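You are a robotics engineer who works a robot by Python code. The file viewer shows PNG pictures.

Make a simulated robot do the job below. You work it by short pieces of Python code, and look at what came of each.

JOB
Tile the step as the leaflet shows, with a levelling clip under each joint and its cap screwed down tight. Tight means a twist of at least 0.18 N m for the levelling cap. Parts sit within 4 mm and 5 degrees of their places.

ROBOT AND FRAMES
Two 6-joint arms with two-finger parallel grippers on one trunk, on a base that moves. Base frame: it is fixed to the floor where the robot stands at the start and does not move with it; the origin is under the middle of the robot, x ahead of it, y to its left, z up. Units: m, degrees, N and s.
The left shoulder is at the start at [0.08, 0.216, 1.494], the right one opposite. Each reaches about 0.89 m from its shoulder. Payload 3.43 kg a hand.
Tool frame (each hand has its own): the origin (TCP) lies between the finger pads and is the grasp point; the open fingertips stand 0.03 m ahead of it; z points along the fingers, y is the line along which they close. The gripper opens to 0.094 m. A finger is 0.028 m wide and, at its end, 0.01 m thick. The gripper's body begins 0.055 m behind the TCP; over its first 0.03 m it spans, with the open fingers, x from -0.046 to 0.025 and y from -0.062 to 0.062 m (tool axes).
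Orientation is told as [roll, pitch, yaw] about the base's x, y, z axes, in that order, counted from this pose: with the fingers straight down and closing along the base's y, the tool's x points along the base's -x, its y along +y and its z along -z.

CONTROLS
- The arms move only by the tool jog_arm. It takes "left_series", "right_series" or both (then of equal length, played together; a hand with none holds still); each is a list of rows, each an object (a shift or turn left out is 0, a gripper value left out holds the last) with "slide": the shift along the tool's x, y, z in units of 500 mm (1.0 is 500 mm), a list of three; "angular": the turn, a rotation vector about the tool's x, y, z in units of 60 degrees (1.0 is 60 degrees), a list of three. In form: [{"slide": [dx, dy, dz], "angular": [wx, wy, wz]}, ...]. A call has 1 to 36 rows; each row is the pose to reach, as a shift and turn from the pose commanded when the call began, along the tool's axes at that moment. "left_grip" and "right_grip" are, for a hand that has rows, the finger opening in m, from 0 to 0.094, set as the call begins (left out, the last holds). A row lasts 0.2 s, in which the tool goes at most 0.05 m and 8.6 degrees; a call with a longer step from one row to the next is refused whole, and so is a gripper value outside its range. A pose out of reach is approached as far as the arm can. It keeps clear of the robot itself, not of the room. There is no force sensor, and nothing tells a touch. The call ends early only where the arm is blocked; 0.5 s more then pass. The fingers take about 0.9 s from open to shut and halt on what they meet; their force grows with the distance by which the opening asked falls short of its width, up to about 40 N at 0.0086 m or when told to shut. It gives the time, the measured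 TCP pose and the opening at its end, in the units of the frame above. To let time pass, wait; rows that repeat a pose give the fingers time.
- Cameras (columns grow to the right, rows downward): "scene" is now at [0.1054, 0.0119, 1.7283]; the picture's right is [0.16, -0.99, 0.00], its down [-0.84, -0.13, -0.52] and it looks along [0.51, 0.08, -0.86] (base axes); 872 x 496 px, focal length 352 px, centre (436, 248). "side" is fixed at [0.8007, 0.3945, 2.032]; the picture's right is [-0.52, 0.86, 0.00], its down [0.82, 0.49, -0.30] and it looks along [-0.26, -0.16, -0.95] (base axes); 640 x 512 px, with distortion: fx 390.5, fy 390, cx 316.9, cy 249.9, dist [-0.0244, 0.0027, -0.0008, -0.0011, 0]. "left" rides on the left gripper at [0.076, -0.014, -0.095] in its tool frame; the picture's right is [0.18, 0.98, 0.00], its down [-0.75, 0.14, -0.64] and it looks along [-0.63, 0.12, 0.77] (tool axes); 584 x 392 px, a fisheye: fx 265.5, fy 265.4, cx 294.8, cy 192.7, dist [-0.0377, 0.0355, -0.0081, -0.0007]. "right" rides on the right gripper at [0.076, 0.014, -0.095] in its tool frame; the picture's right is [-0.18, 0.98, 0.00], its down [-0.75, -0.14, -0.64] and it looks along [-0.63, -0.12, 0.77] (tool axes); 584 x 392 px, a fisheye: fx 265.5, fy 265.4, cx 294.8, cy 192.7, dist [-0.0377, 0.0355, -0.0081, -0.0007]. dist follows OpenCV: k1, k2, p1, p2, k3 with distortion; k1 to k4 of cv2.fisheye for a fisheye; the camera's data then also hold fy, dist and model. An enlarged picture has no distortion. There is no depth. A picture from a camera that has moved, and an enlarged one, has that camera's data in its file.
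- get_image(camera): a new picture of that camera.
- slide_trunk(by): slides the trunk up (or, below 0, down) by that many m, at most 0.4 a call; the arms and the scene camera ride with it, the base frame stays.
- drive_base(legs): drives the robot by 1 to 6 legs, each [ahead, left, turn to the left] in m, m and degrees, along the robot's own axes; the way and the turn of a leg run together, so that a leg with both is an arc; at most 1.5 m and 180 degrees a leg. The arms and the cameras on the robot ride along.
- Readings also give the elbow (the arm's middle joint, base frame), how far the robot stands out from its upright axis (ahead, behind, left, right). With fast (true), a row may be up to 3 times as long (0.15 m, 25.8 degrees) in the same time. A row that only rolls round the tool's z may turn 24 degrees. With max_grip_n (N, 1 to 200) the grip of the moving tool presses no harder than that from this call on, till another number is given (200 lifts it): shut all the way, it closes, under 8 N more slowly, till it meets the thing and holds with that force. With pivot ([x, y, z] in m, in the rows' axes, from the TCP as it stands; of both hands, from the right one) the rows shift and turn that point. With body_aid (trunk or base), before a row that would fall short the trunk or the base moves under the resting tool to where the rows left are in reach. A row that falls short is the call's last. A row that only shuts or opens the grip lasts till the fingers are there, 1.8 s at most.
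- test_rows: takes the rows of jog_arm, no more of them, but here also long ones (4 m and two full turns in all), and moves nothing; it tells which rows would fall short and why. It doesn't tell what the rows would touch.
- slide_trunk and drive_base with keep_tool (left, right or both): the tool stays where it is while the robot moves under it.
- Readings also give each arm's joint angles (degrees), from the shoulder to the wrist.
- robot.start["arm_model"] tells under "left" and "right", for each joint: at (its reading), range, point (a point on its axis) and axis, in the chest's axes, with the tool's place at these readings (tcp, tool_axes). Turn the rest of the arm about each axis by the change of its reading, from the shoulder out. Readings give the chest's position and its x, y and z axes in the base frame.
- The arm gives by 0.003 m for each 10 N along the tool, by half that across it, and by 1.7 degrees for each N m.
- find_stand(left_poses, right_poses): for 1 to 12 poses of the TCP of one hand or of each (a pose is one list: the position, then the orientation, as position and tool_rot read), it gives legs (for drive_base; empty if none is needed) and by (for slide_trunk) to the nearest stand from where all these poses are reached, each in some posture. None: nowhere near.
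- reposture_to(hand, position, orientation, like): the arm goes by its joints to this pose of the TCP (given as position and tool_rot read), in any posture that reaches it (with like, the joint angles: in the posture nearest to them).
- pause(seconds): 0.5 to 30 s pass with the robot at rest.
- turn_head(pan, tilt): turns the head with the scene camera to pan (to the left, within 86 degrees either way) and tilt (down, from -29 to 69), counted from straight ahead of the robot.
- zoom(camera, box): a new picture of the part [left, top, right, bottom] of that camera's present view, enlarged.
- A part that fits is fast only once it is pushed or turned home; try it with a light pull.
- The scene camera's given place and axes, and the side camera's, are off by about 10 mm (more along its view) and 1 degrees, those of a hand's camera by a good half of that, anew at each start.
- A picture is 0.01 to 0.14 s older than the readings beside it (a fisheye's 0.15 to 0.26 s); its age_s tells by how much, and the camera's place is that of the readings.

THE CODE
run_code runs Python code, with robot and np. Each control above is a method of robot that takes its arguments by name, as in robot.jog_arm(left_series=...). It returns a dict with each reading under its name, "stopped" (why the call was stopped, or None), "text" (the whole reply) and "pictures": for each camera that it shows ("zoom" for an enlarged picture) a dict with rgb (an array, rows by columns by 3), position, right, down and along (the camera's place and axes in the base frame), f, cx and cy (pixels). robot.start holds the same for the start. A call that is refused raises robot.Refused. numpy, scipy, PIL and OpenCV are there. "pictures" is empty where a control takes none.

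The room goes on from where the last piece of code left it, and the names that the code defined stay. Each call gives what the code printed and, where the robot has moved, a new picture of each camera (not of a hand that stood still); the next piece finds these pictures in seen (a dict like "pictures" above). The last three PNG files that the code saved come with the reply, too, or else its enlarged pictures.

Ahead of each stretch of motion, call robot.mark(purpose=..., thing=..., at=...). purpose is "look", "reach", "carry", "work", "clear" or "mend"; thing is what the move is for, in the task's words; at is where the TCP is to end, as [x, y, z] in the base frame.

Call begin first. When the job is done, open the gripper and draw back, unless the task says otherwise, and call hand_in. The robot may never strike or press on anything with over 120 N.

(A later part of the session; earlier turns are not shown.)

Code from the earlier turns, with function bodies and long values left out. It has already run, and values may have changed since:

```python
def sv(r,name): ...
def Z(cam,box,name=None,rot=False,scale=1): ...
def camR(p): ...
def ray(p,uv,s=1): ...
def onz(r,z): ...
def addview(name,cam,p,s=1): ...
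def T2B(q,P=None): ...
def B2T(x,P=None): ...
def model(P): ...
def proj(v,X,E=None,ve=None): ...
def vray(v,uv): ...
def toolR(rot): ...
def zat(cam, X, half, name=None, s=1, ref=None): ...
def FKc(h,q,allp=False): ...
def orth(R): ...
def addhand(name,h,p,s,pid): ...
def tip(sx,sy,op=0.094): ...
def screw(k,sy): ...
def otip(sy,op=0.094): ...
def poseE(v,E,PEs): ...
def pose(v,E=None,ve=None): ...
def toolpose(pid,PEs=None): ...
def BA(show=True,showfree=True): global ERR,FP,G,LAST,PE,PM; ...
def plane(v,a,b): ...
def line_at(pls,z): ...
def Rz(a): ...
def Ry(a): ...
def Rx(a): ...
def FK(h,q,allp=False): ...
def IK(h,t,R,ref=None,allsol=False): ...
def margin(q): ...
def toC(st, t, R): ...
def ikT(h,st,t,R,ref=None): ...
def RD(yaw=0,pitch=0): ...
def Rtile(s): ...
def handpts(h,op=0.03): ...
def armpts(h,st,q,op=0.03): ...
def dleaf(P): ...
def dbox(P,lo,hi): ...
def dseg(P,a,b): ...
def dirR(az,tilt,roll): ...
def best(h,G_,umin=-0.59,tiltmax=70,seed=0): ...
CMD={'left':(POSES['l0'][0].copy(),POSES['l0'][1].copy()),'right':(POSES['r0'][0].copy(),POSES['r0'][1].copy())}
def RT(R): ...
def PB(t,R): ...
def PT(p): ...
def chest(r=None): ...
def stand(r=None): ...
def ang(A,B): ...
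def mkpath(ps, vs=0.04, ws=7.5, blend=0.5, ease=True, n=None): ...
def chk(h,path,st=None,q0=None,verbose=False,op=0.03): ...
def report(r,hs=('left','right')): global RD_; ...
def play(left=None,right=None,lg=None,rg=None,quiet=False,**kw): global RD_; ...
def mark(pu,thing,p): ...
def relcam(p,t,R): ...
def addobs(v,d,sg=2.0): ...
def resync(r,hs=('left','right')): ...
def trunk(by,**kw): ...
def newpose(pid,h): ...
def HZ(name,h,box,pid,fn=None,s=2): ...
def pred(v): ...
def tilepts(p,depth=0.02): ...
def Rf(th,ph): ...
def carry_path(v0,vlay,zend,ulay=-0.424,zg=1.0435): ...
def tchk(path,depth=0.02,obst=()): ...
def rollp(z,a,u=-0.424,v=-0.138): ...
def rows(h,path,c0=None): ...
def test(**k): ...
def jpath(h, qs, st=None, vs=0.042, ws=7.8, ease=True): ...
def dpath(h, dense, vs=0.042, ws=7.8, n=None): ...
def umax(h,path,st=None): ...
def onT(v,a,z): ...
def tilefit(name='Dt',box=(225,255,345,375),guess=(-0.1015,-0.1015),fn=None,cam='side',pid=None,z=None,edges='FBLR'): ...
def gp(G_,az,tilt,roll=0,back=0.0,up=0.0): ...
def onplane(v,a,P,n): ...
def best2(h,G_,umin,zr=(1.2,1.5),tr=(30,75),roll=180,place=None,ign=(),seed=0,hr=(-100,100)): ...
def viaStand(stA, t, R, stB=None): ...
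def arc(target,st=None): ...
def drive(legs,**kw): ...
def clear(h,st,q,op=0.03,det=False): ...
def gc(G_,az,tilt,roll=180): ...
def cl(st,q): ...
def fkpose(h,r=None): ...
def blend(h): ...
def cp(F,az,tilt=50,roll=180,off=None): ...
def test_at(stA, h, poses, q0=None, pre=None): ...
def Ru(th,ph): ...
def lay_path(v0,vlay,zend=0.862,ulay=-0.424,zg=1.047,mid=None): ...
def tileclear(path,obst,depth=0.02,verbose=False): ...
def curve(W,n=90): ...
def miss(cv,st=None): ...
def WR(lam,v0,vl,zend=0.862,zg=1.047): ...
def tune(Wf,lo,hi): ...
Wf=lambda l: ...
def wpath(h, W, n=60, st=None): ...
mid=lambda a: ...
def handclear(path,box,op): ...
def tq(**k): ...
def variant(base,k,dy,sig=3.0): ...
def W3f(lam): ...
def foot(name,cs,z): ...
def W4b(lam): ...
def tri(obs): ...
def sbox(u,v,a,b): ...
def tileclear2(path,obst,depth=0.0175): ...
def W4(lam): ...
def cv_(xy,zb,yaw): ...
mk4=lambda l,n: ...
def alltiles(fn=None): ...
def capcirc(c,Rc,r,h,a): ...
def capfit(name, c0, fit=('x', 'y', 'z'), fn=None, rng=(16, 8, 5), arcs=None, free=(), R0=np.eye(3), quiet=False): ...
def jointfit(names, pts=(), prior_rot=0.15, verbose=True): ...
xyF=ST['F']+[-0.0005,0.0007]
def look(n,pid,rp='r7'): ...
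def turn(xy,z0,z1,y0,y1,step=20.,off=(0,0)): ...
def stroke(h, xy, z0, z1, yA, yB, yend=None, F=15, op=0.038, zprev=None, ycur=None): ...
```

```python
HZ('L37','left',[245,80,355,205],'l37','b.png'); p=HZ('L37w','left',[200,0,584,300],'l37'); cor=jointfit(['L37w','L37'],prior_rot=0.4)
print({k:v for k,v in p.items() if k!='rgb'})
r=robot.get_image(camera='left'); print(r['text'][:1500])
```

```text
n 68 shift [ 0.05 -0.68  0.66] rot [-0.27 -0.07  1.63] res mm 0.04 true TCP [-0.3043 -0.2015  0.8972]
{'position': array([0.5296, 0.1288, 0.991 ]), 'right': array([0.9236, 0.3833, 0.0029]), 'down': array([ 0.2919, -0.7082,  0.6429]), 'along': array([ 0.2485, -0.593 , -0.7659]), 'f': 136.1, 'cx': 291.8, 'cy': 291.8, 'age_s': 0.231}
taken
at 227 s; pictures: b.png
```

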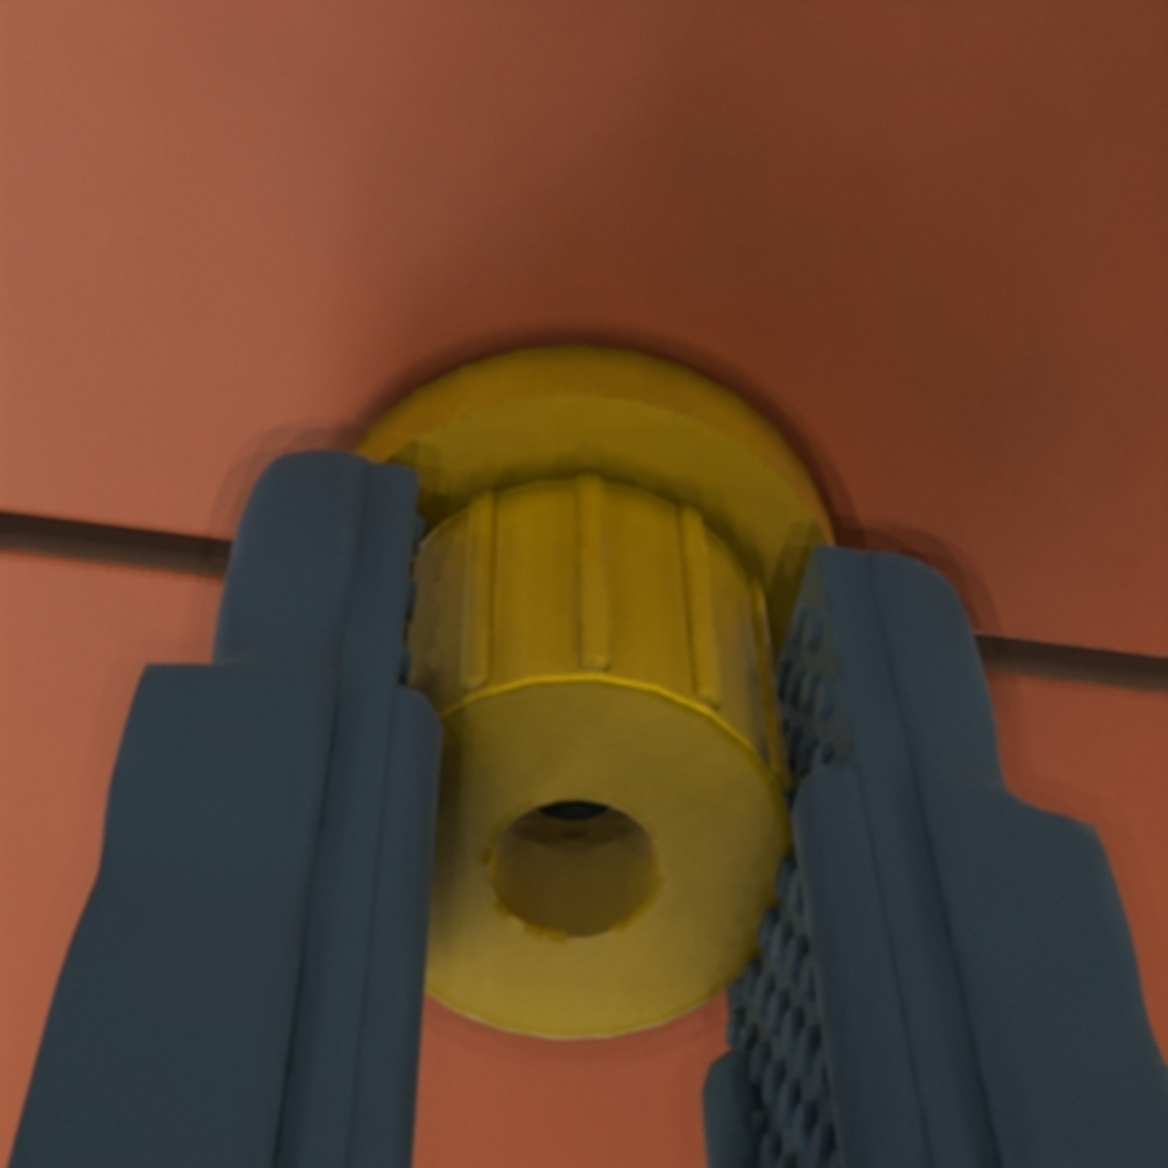

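```python
e=cv_(xyF,0.8528,-107)
mark('work','levelling cap',e); play(left=[cv_(xyF,0.8528,-101),e,e])
HZ('R7','right',[225,0,375,14],'r7','a.png'); HZ('L38','left',[245,80,355,205],'l38','b.png'); HZ('L38w','left',[200,0,584,300],'l38'); cor=jointfit(['L38w','L38'],prior_rot=0.4)
```

```text
left cmdT [-0.3051 -0.2017  0.8958] read-cmd [1.1 0.9 0.7] rot [-0.15 -0.16  0.34] fk-cmd [ 0.8 -0.2  0. ] [-0.14 -0.06  0.3 ] open 0.0252 q [-29.4, 36.0, 0.0, 59.4, 0.1, -95.3, -72.6]
t 228.1 stand [-0.8676 -0.0944 -4.6861  1.3785]
n 72 shift [ 0.14 -0.53  1.71] rot [0.2  0.53 0.28] res mm 0.07 true TCP [-0.3039 -0.2013  0.8982]
at 228 s; pictures: scene, left, side, a.png, b.png
```

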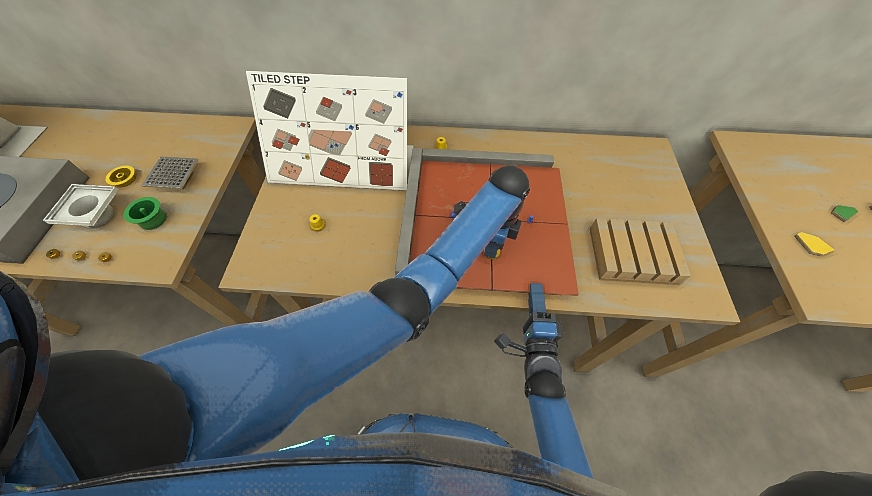

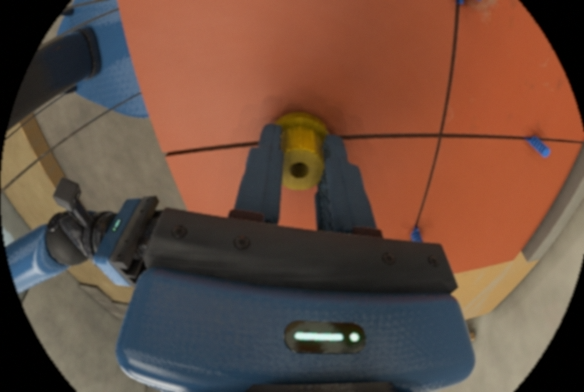

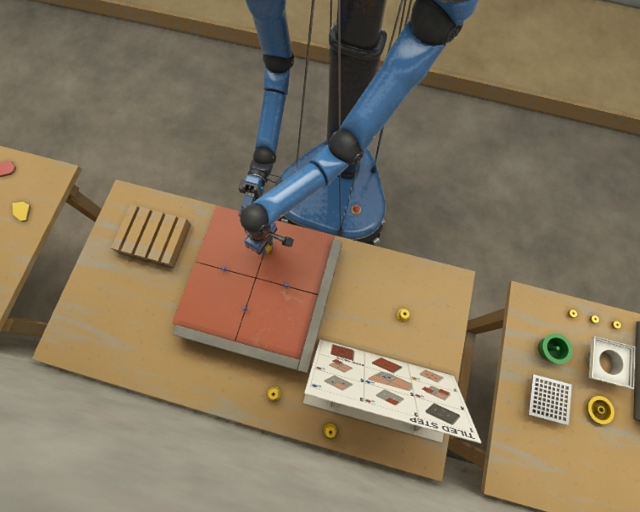

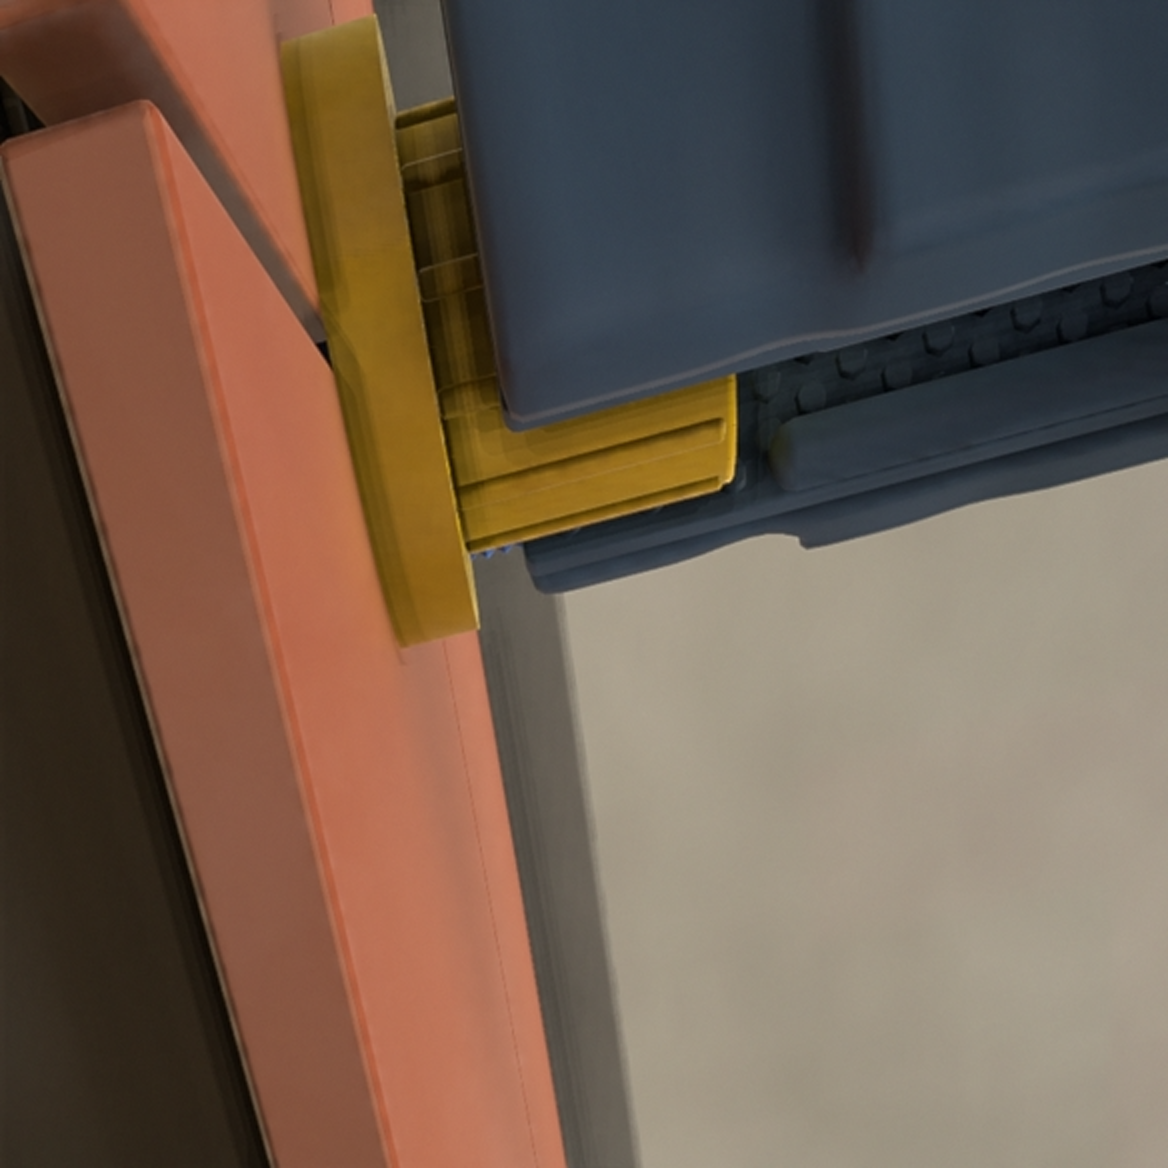

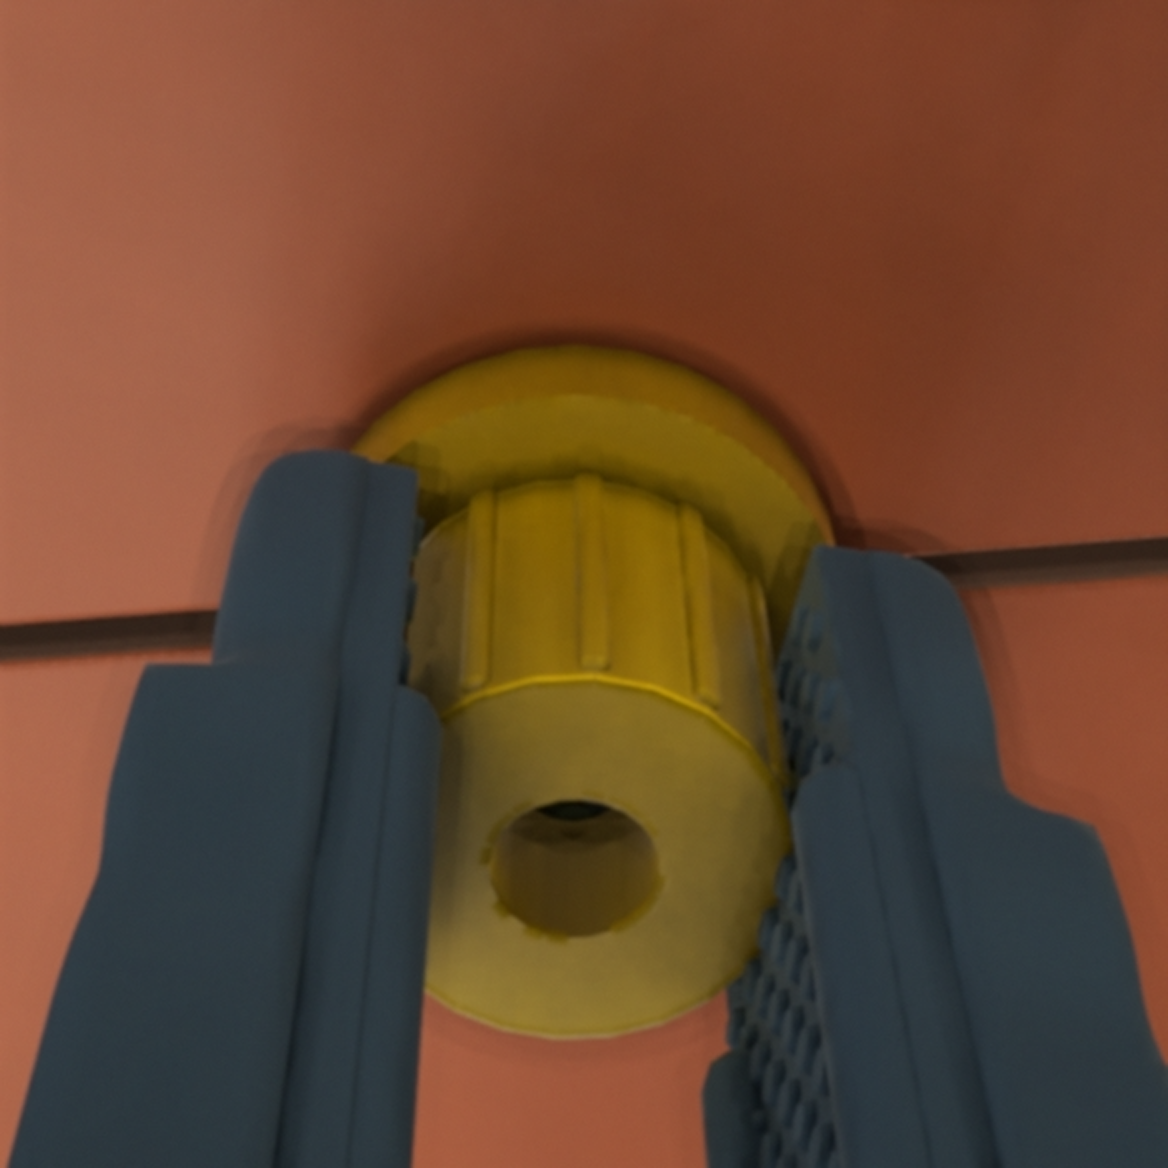

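```python
e=cv_(xyF,0.8528,-122)
mark('work','levelling cap',e); play(left=[cv_(xyF,0.8528,-114.5),e,e])
HZ('R7','right',[225,0,375,14],'r7','a.png'); HZ('L39','left',[245,80,355,205],'l39','b.png'); alltiles()
```

```text
left cmdT [-0.3051 -0.2017  0.8958] read-cmd [1.4 0.9 1. ] rot [-0.14 -0.03  0.44] fk-cmd [ 1.8 -0.1  0.4] [-0.07 -0.11  0.43] open 0.0252 q [-29.4, 36.2, 0.0, 59.1, 0.0, -95.2, -87.5]
t 228.9 stand [-0.8676 -0.0941 -4.6737  1.3785]
Dt4 {'F': (-0.4041, 0.16, 10), 'B': (-0.2041, -0.04, 24), 'L': (-0.2046, 0.02, 12), 'R': (-0.4047, 0.14, 16)} centre [-0.3041, -0.3046]
Dt2 {'F': (-0.2009, -0.03, 24), 'B': (-0.0018, -0.02, 24), 'L': (-0.2048, -0.04, 24), 'R': (-0.4058, 0.28, 9)} centre [-0.1013, -0.3053]
Dt3 {'F': (-0.4038, 0.01, 24), 'B': (-0.2044, 0.06, 24), 'L': (-0.0028, 0.16, 23), 'R': (-0.2011, 0.2, 14)} centre [-0.3041, -0.1019]
Dt1 {'F': (-0.2011, -0.23, 24), 'B': (-0.0022, -0.21, 24), 'L': (-0.003, -0.18, 24), 'R': (-0.2015, -0.29, 24)} centre [-0.1017, -0.1023]
at 229 s; pictures: scene, left, side, a.png, b.png
```

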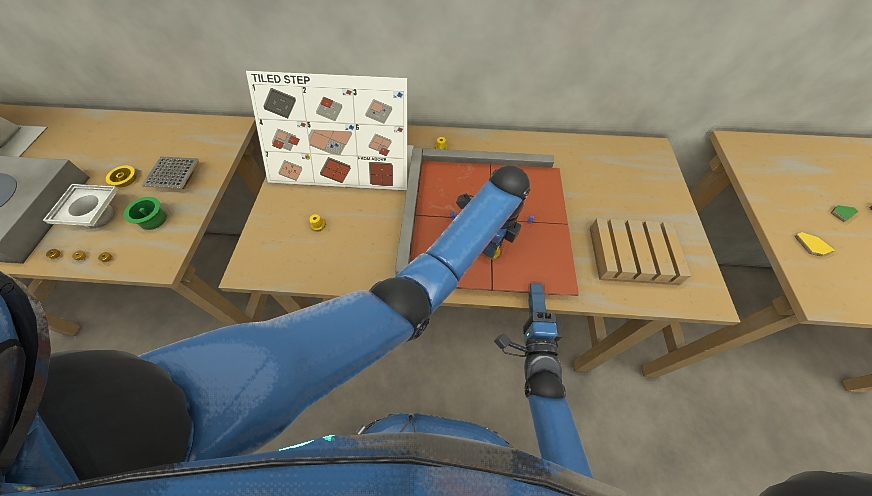

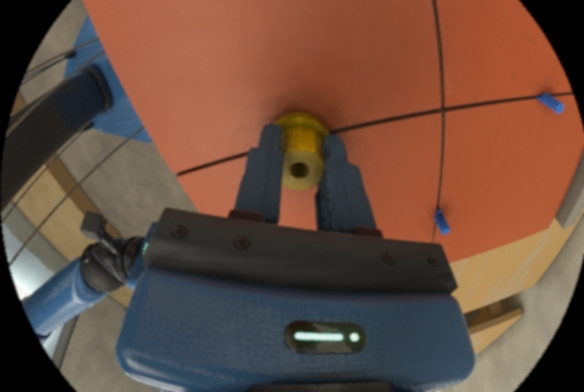

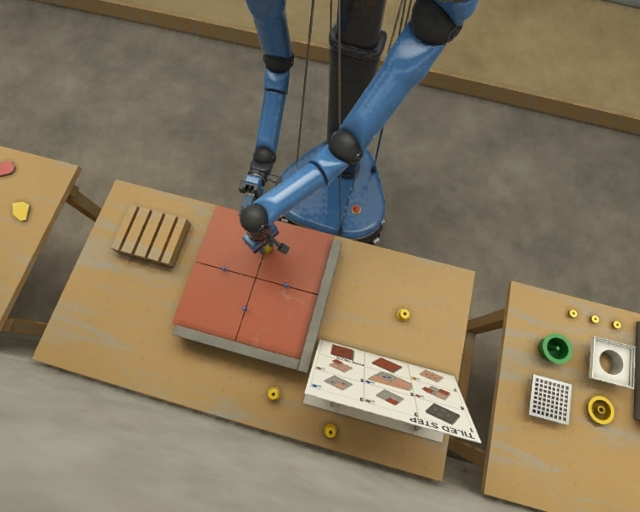

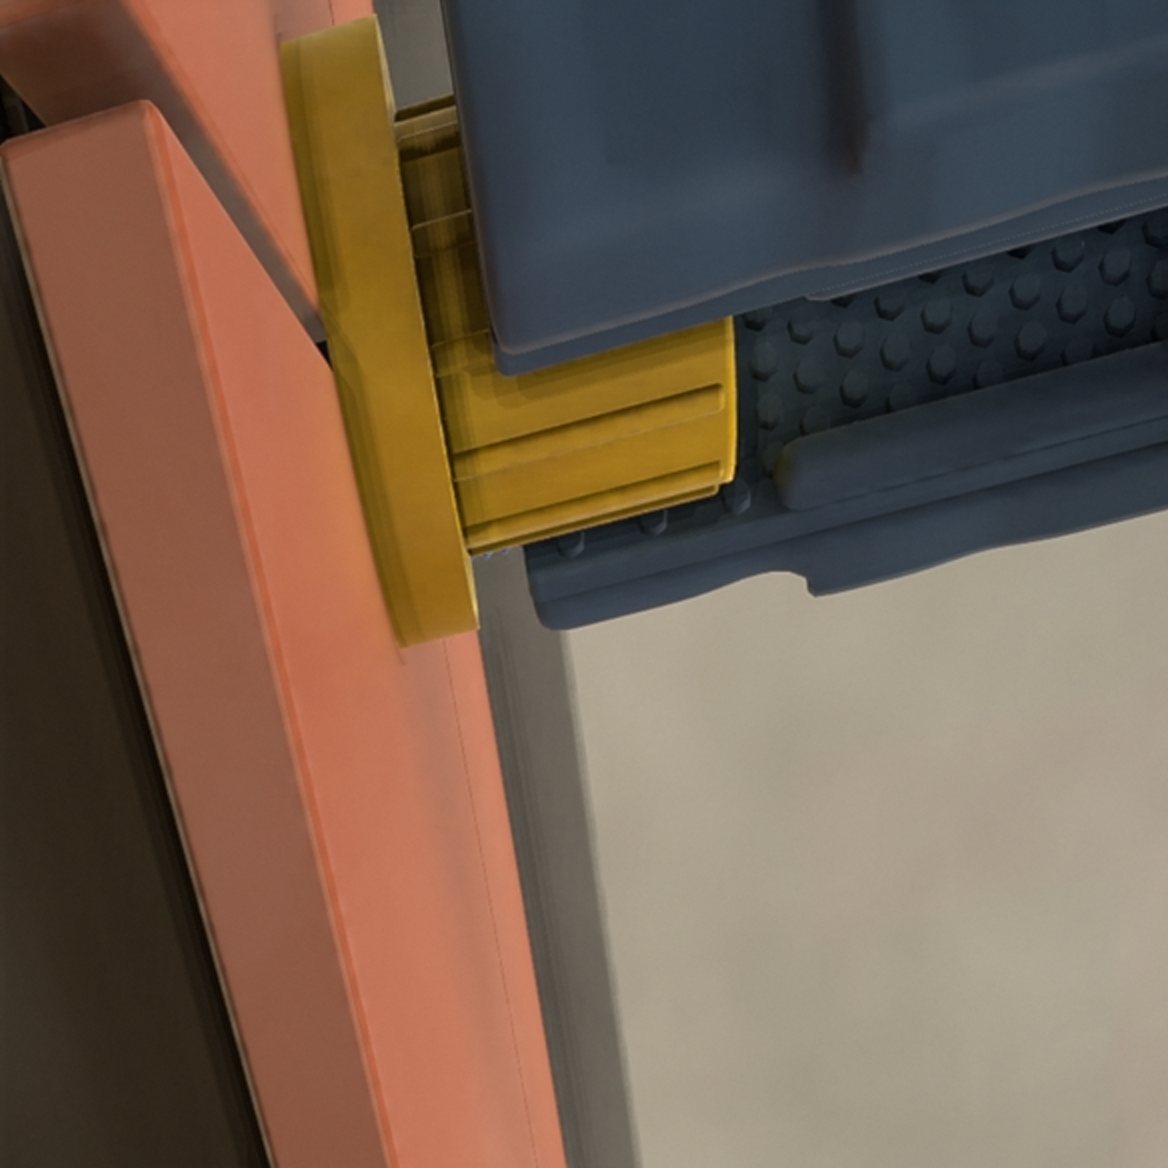

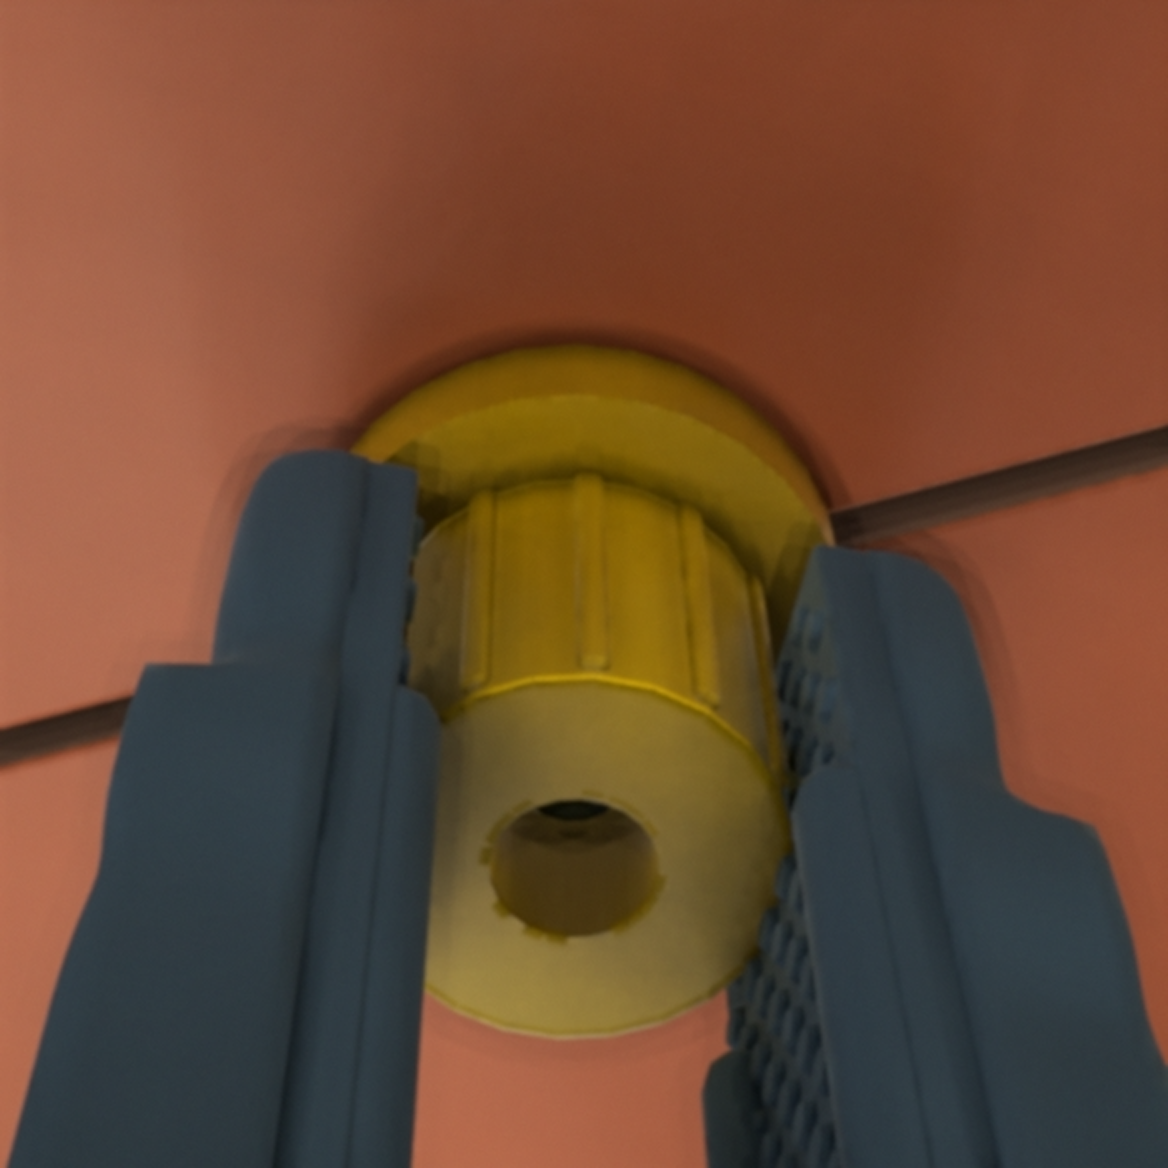

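```python
e=cv_(xyF,0.8528,-136)
mark('work','levelling cap',e); play(left=[cv_(xyF,0.8528,-129),e,e])
HZ('R7','right',[225,0,375,14],'r7','a.png'); HZ('L40','left',[245,80,355,205],'l40','b.png')
```

```text
left cmdT [-0.3051 -0.2017  0.8958] read-cmd [1.3 0.6 0.9] rot [0.   0.   0.64] fk-cmd [1.7 0.9 1.6] [-0.11 -0.18  0.61] open 0.0252 q [-29.4, 36.1, 0.0, 59.3, 0.0, -95.2, -101.3]
t 229.6 stand [-0.8674 -0.0931 -4.6861  1.3798]
at 230 s; pictures: scene, left, side, a.png, b.png
```

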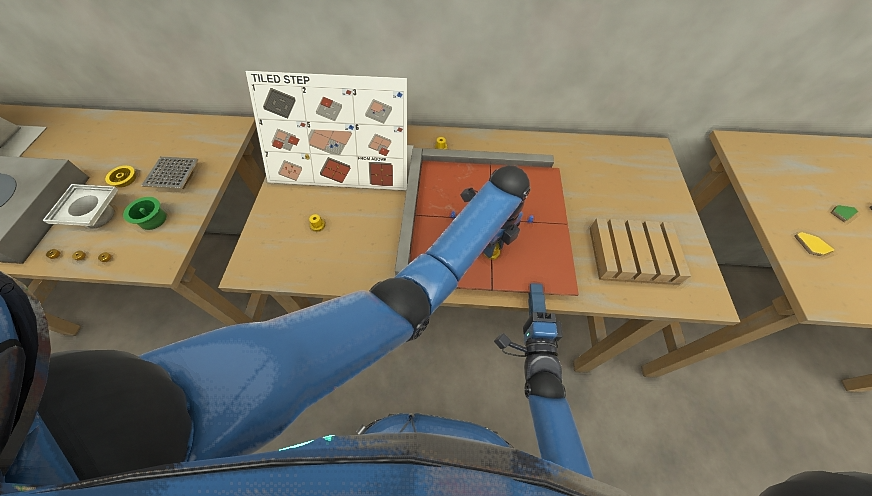

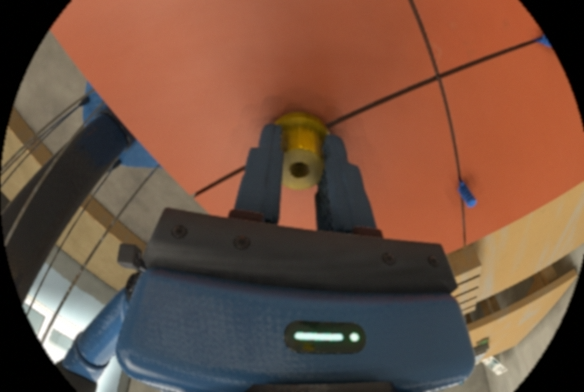

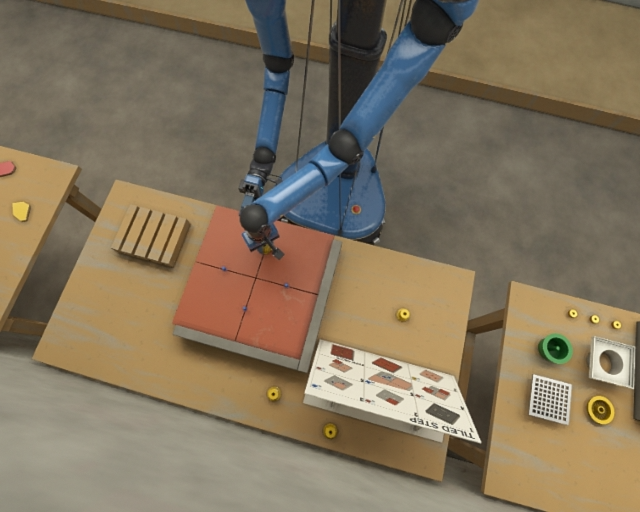

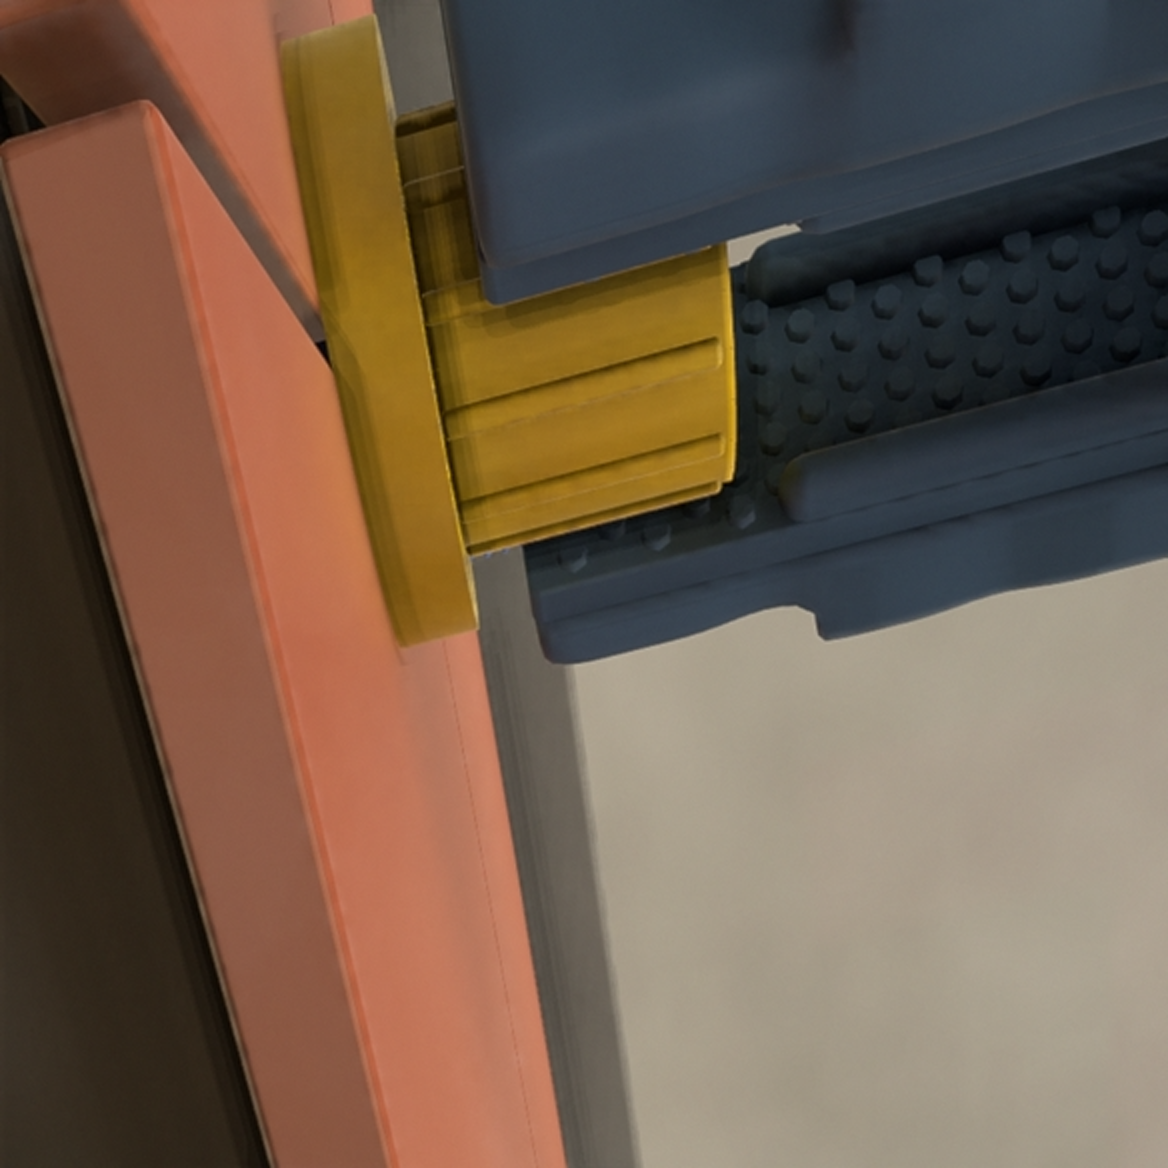

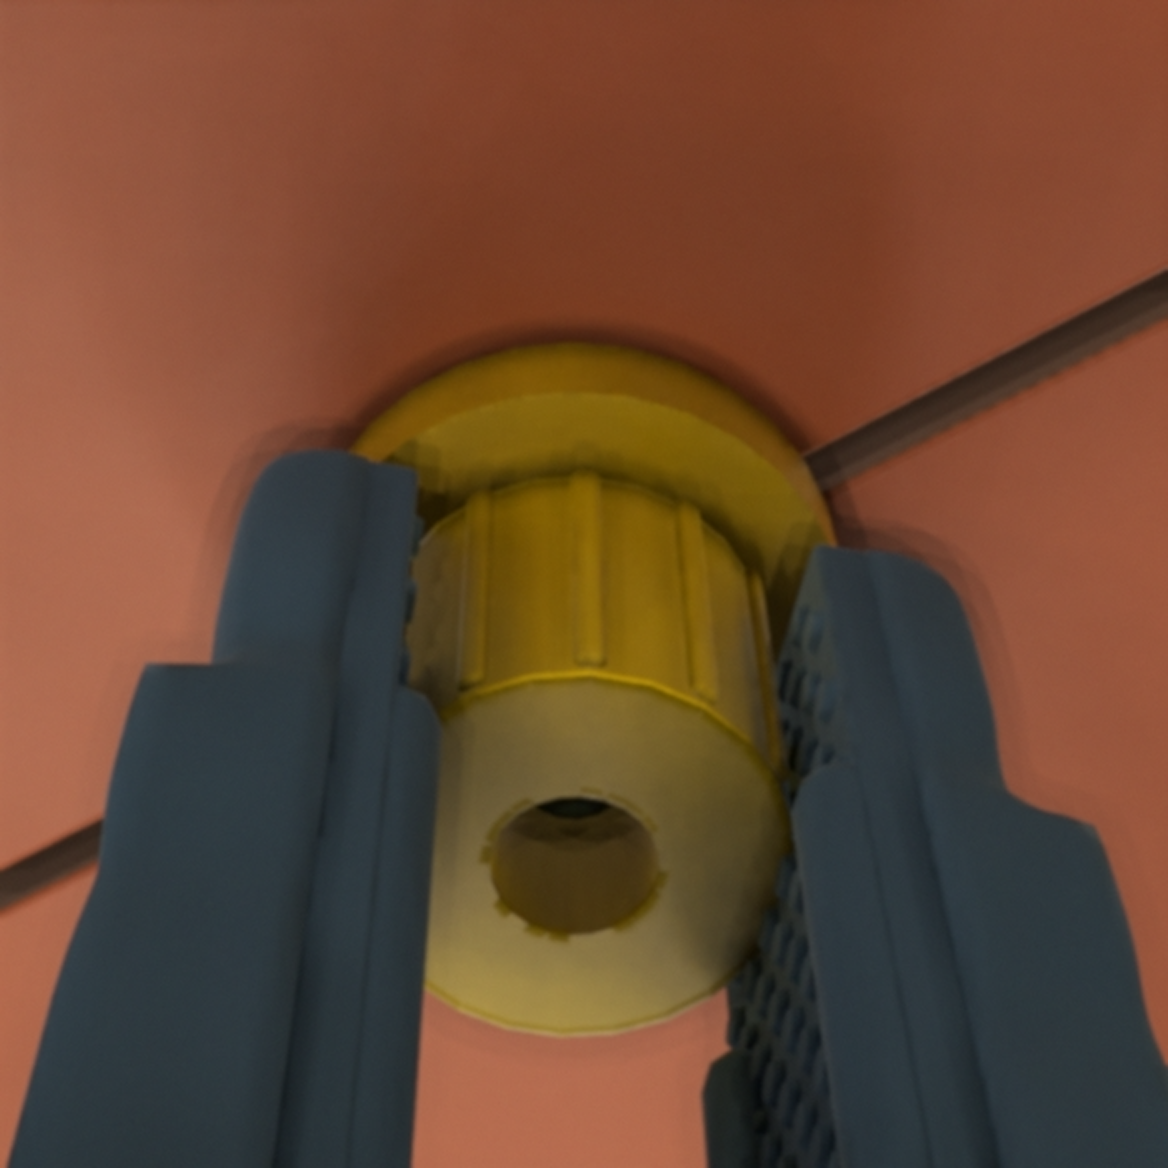

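```python
r=robot.pause(seconds=0.5); report(r,['left','right'])
```

```text
left cmdT [-0.3051 -0.2017  0.8958] read-cmd [1.3 0.6 0.9] rot [-0.   -0.14  0.34] fk-cmd [1.3 1.2 1.1] [-0.06 -0.1   0.31] open 0.0252 q [-29.4, 36.1, 0.0, 59.2, 0.0, -95.2, -101.6]
right cmdT [-0.4159 -0.3043  0.8487] read-cmd [0.  0.3 0.3] rot [ 0.   -0.2   0.09] fk-cmd [-0.4 -0.   1.2] [ 0.01 -0.21  0.06] open 0.0075 q [-7.5, -18.9, 0.0, 82.1, 5.5, 27.1, 85.1]
t 230.1 stand [-0.8675 -0.0931 -4.6861  1.3798]
at 230 s; pictures: scene, side
```

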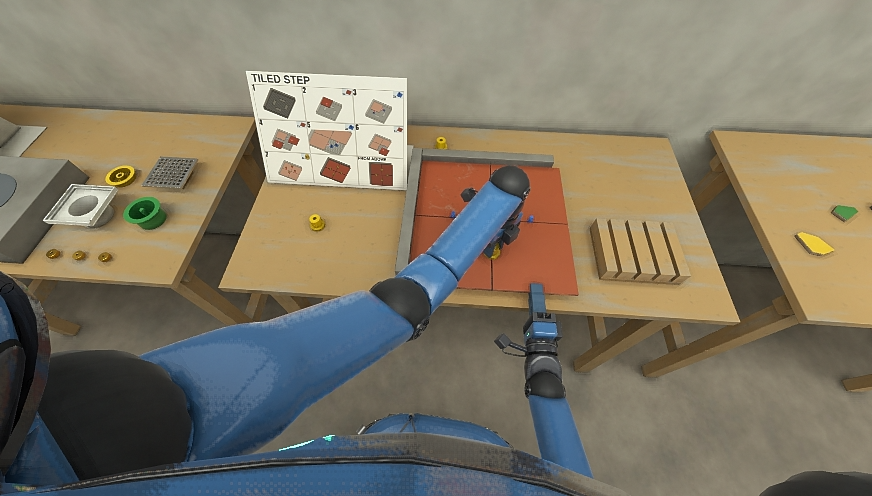

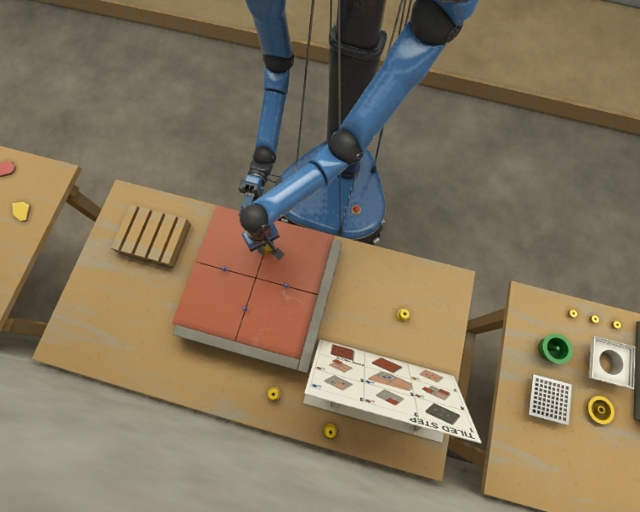

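```python
e=cv_(xyF,0.8528,-148)
mark('work','levelling cap',e); play(left=[cv_(xyF,0.8528,-142),e,e,e])
HZ('R7','right',[225,0,375,14],'r7','a.png'); HZ('L41','left',[245,80,355,205],'l41','b.png')
```

```text
left cmdT [-0.3051 -0.2017  0.8958] read-cmd [ 2.  -0.8  0.6] rot [-0.2  -0.25  0.74] fk-cmd [0.7 0.5 1.3] [-0.11 -0.19  0.72] open 0.0252 q [-29.5, 36.0, 0.0, 59.4, 0.0, -95.2, -113.1]
t 230.9 stand [-0.8675 -0.0931 -4.6805  1.3798]
at 231 s; pictures: scene, left, side, a.png, b.png
```

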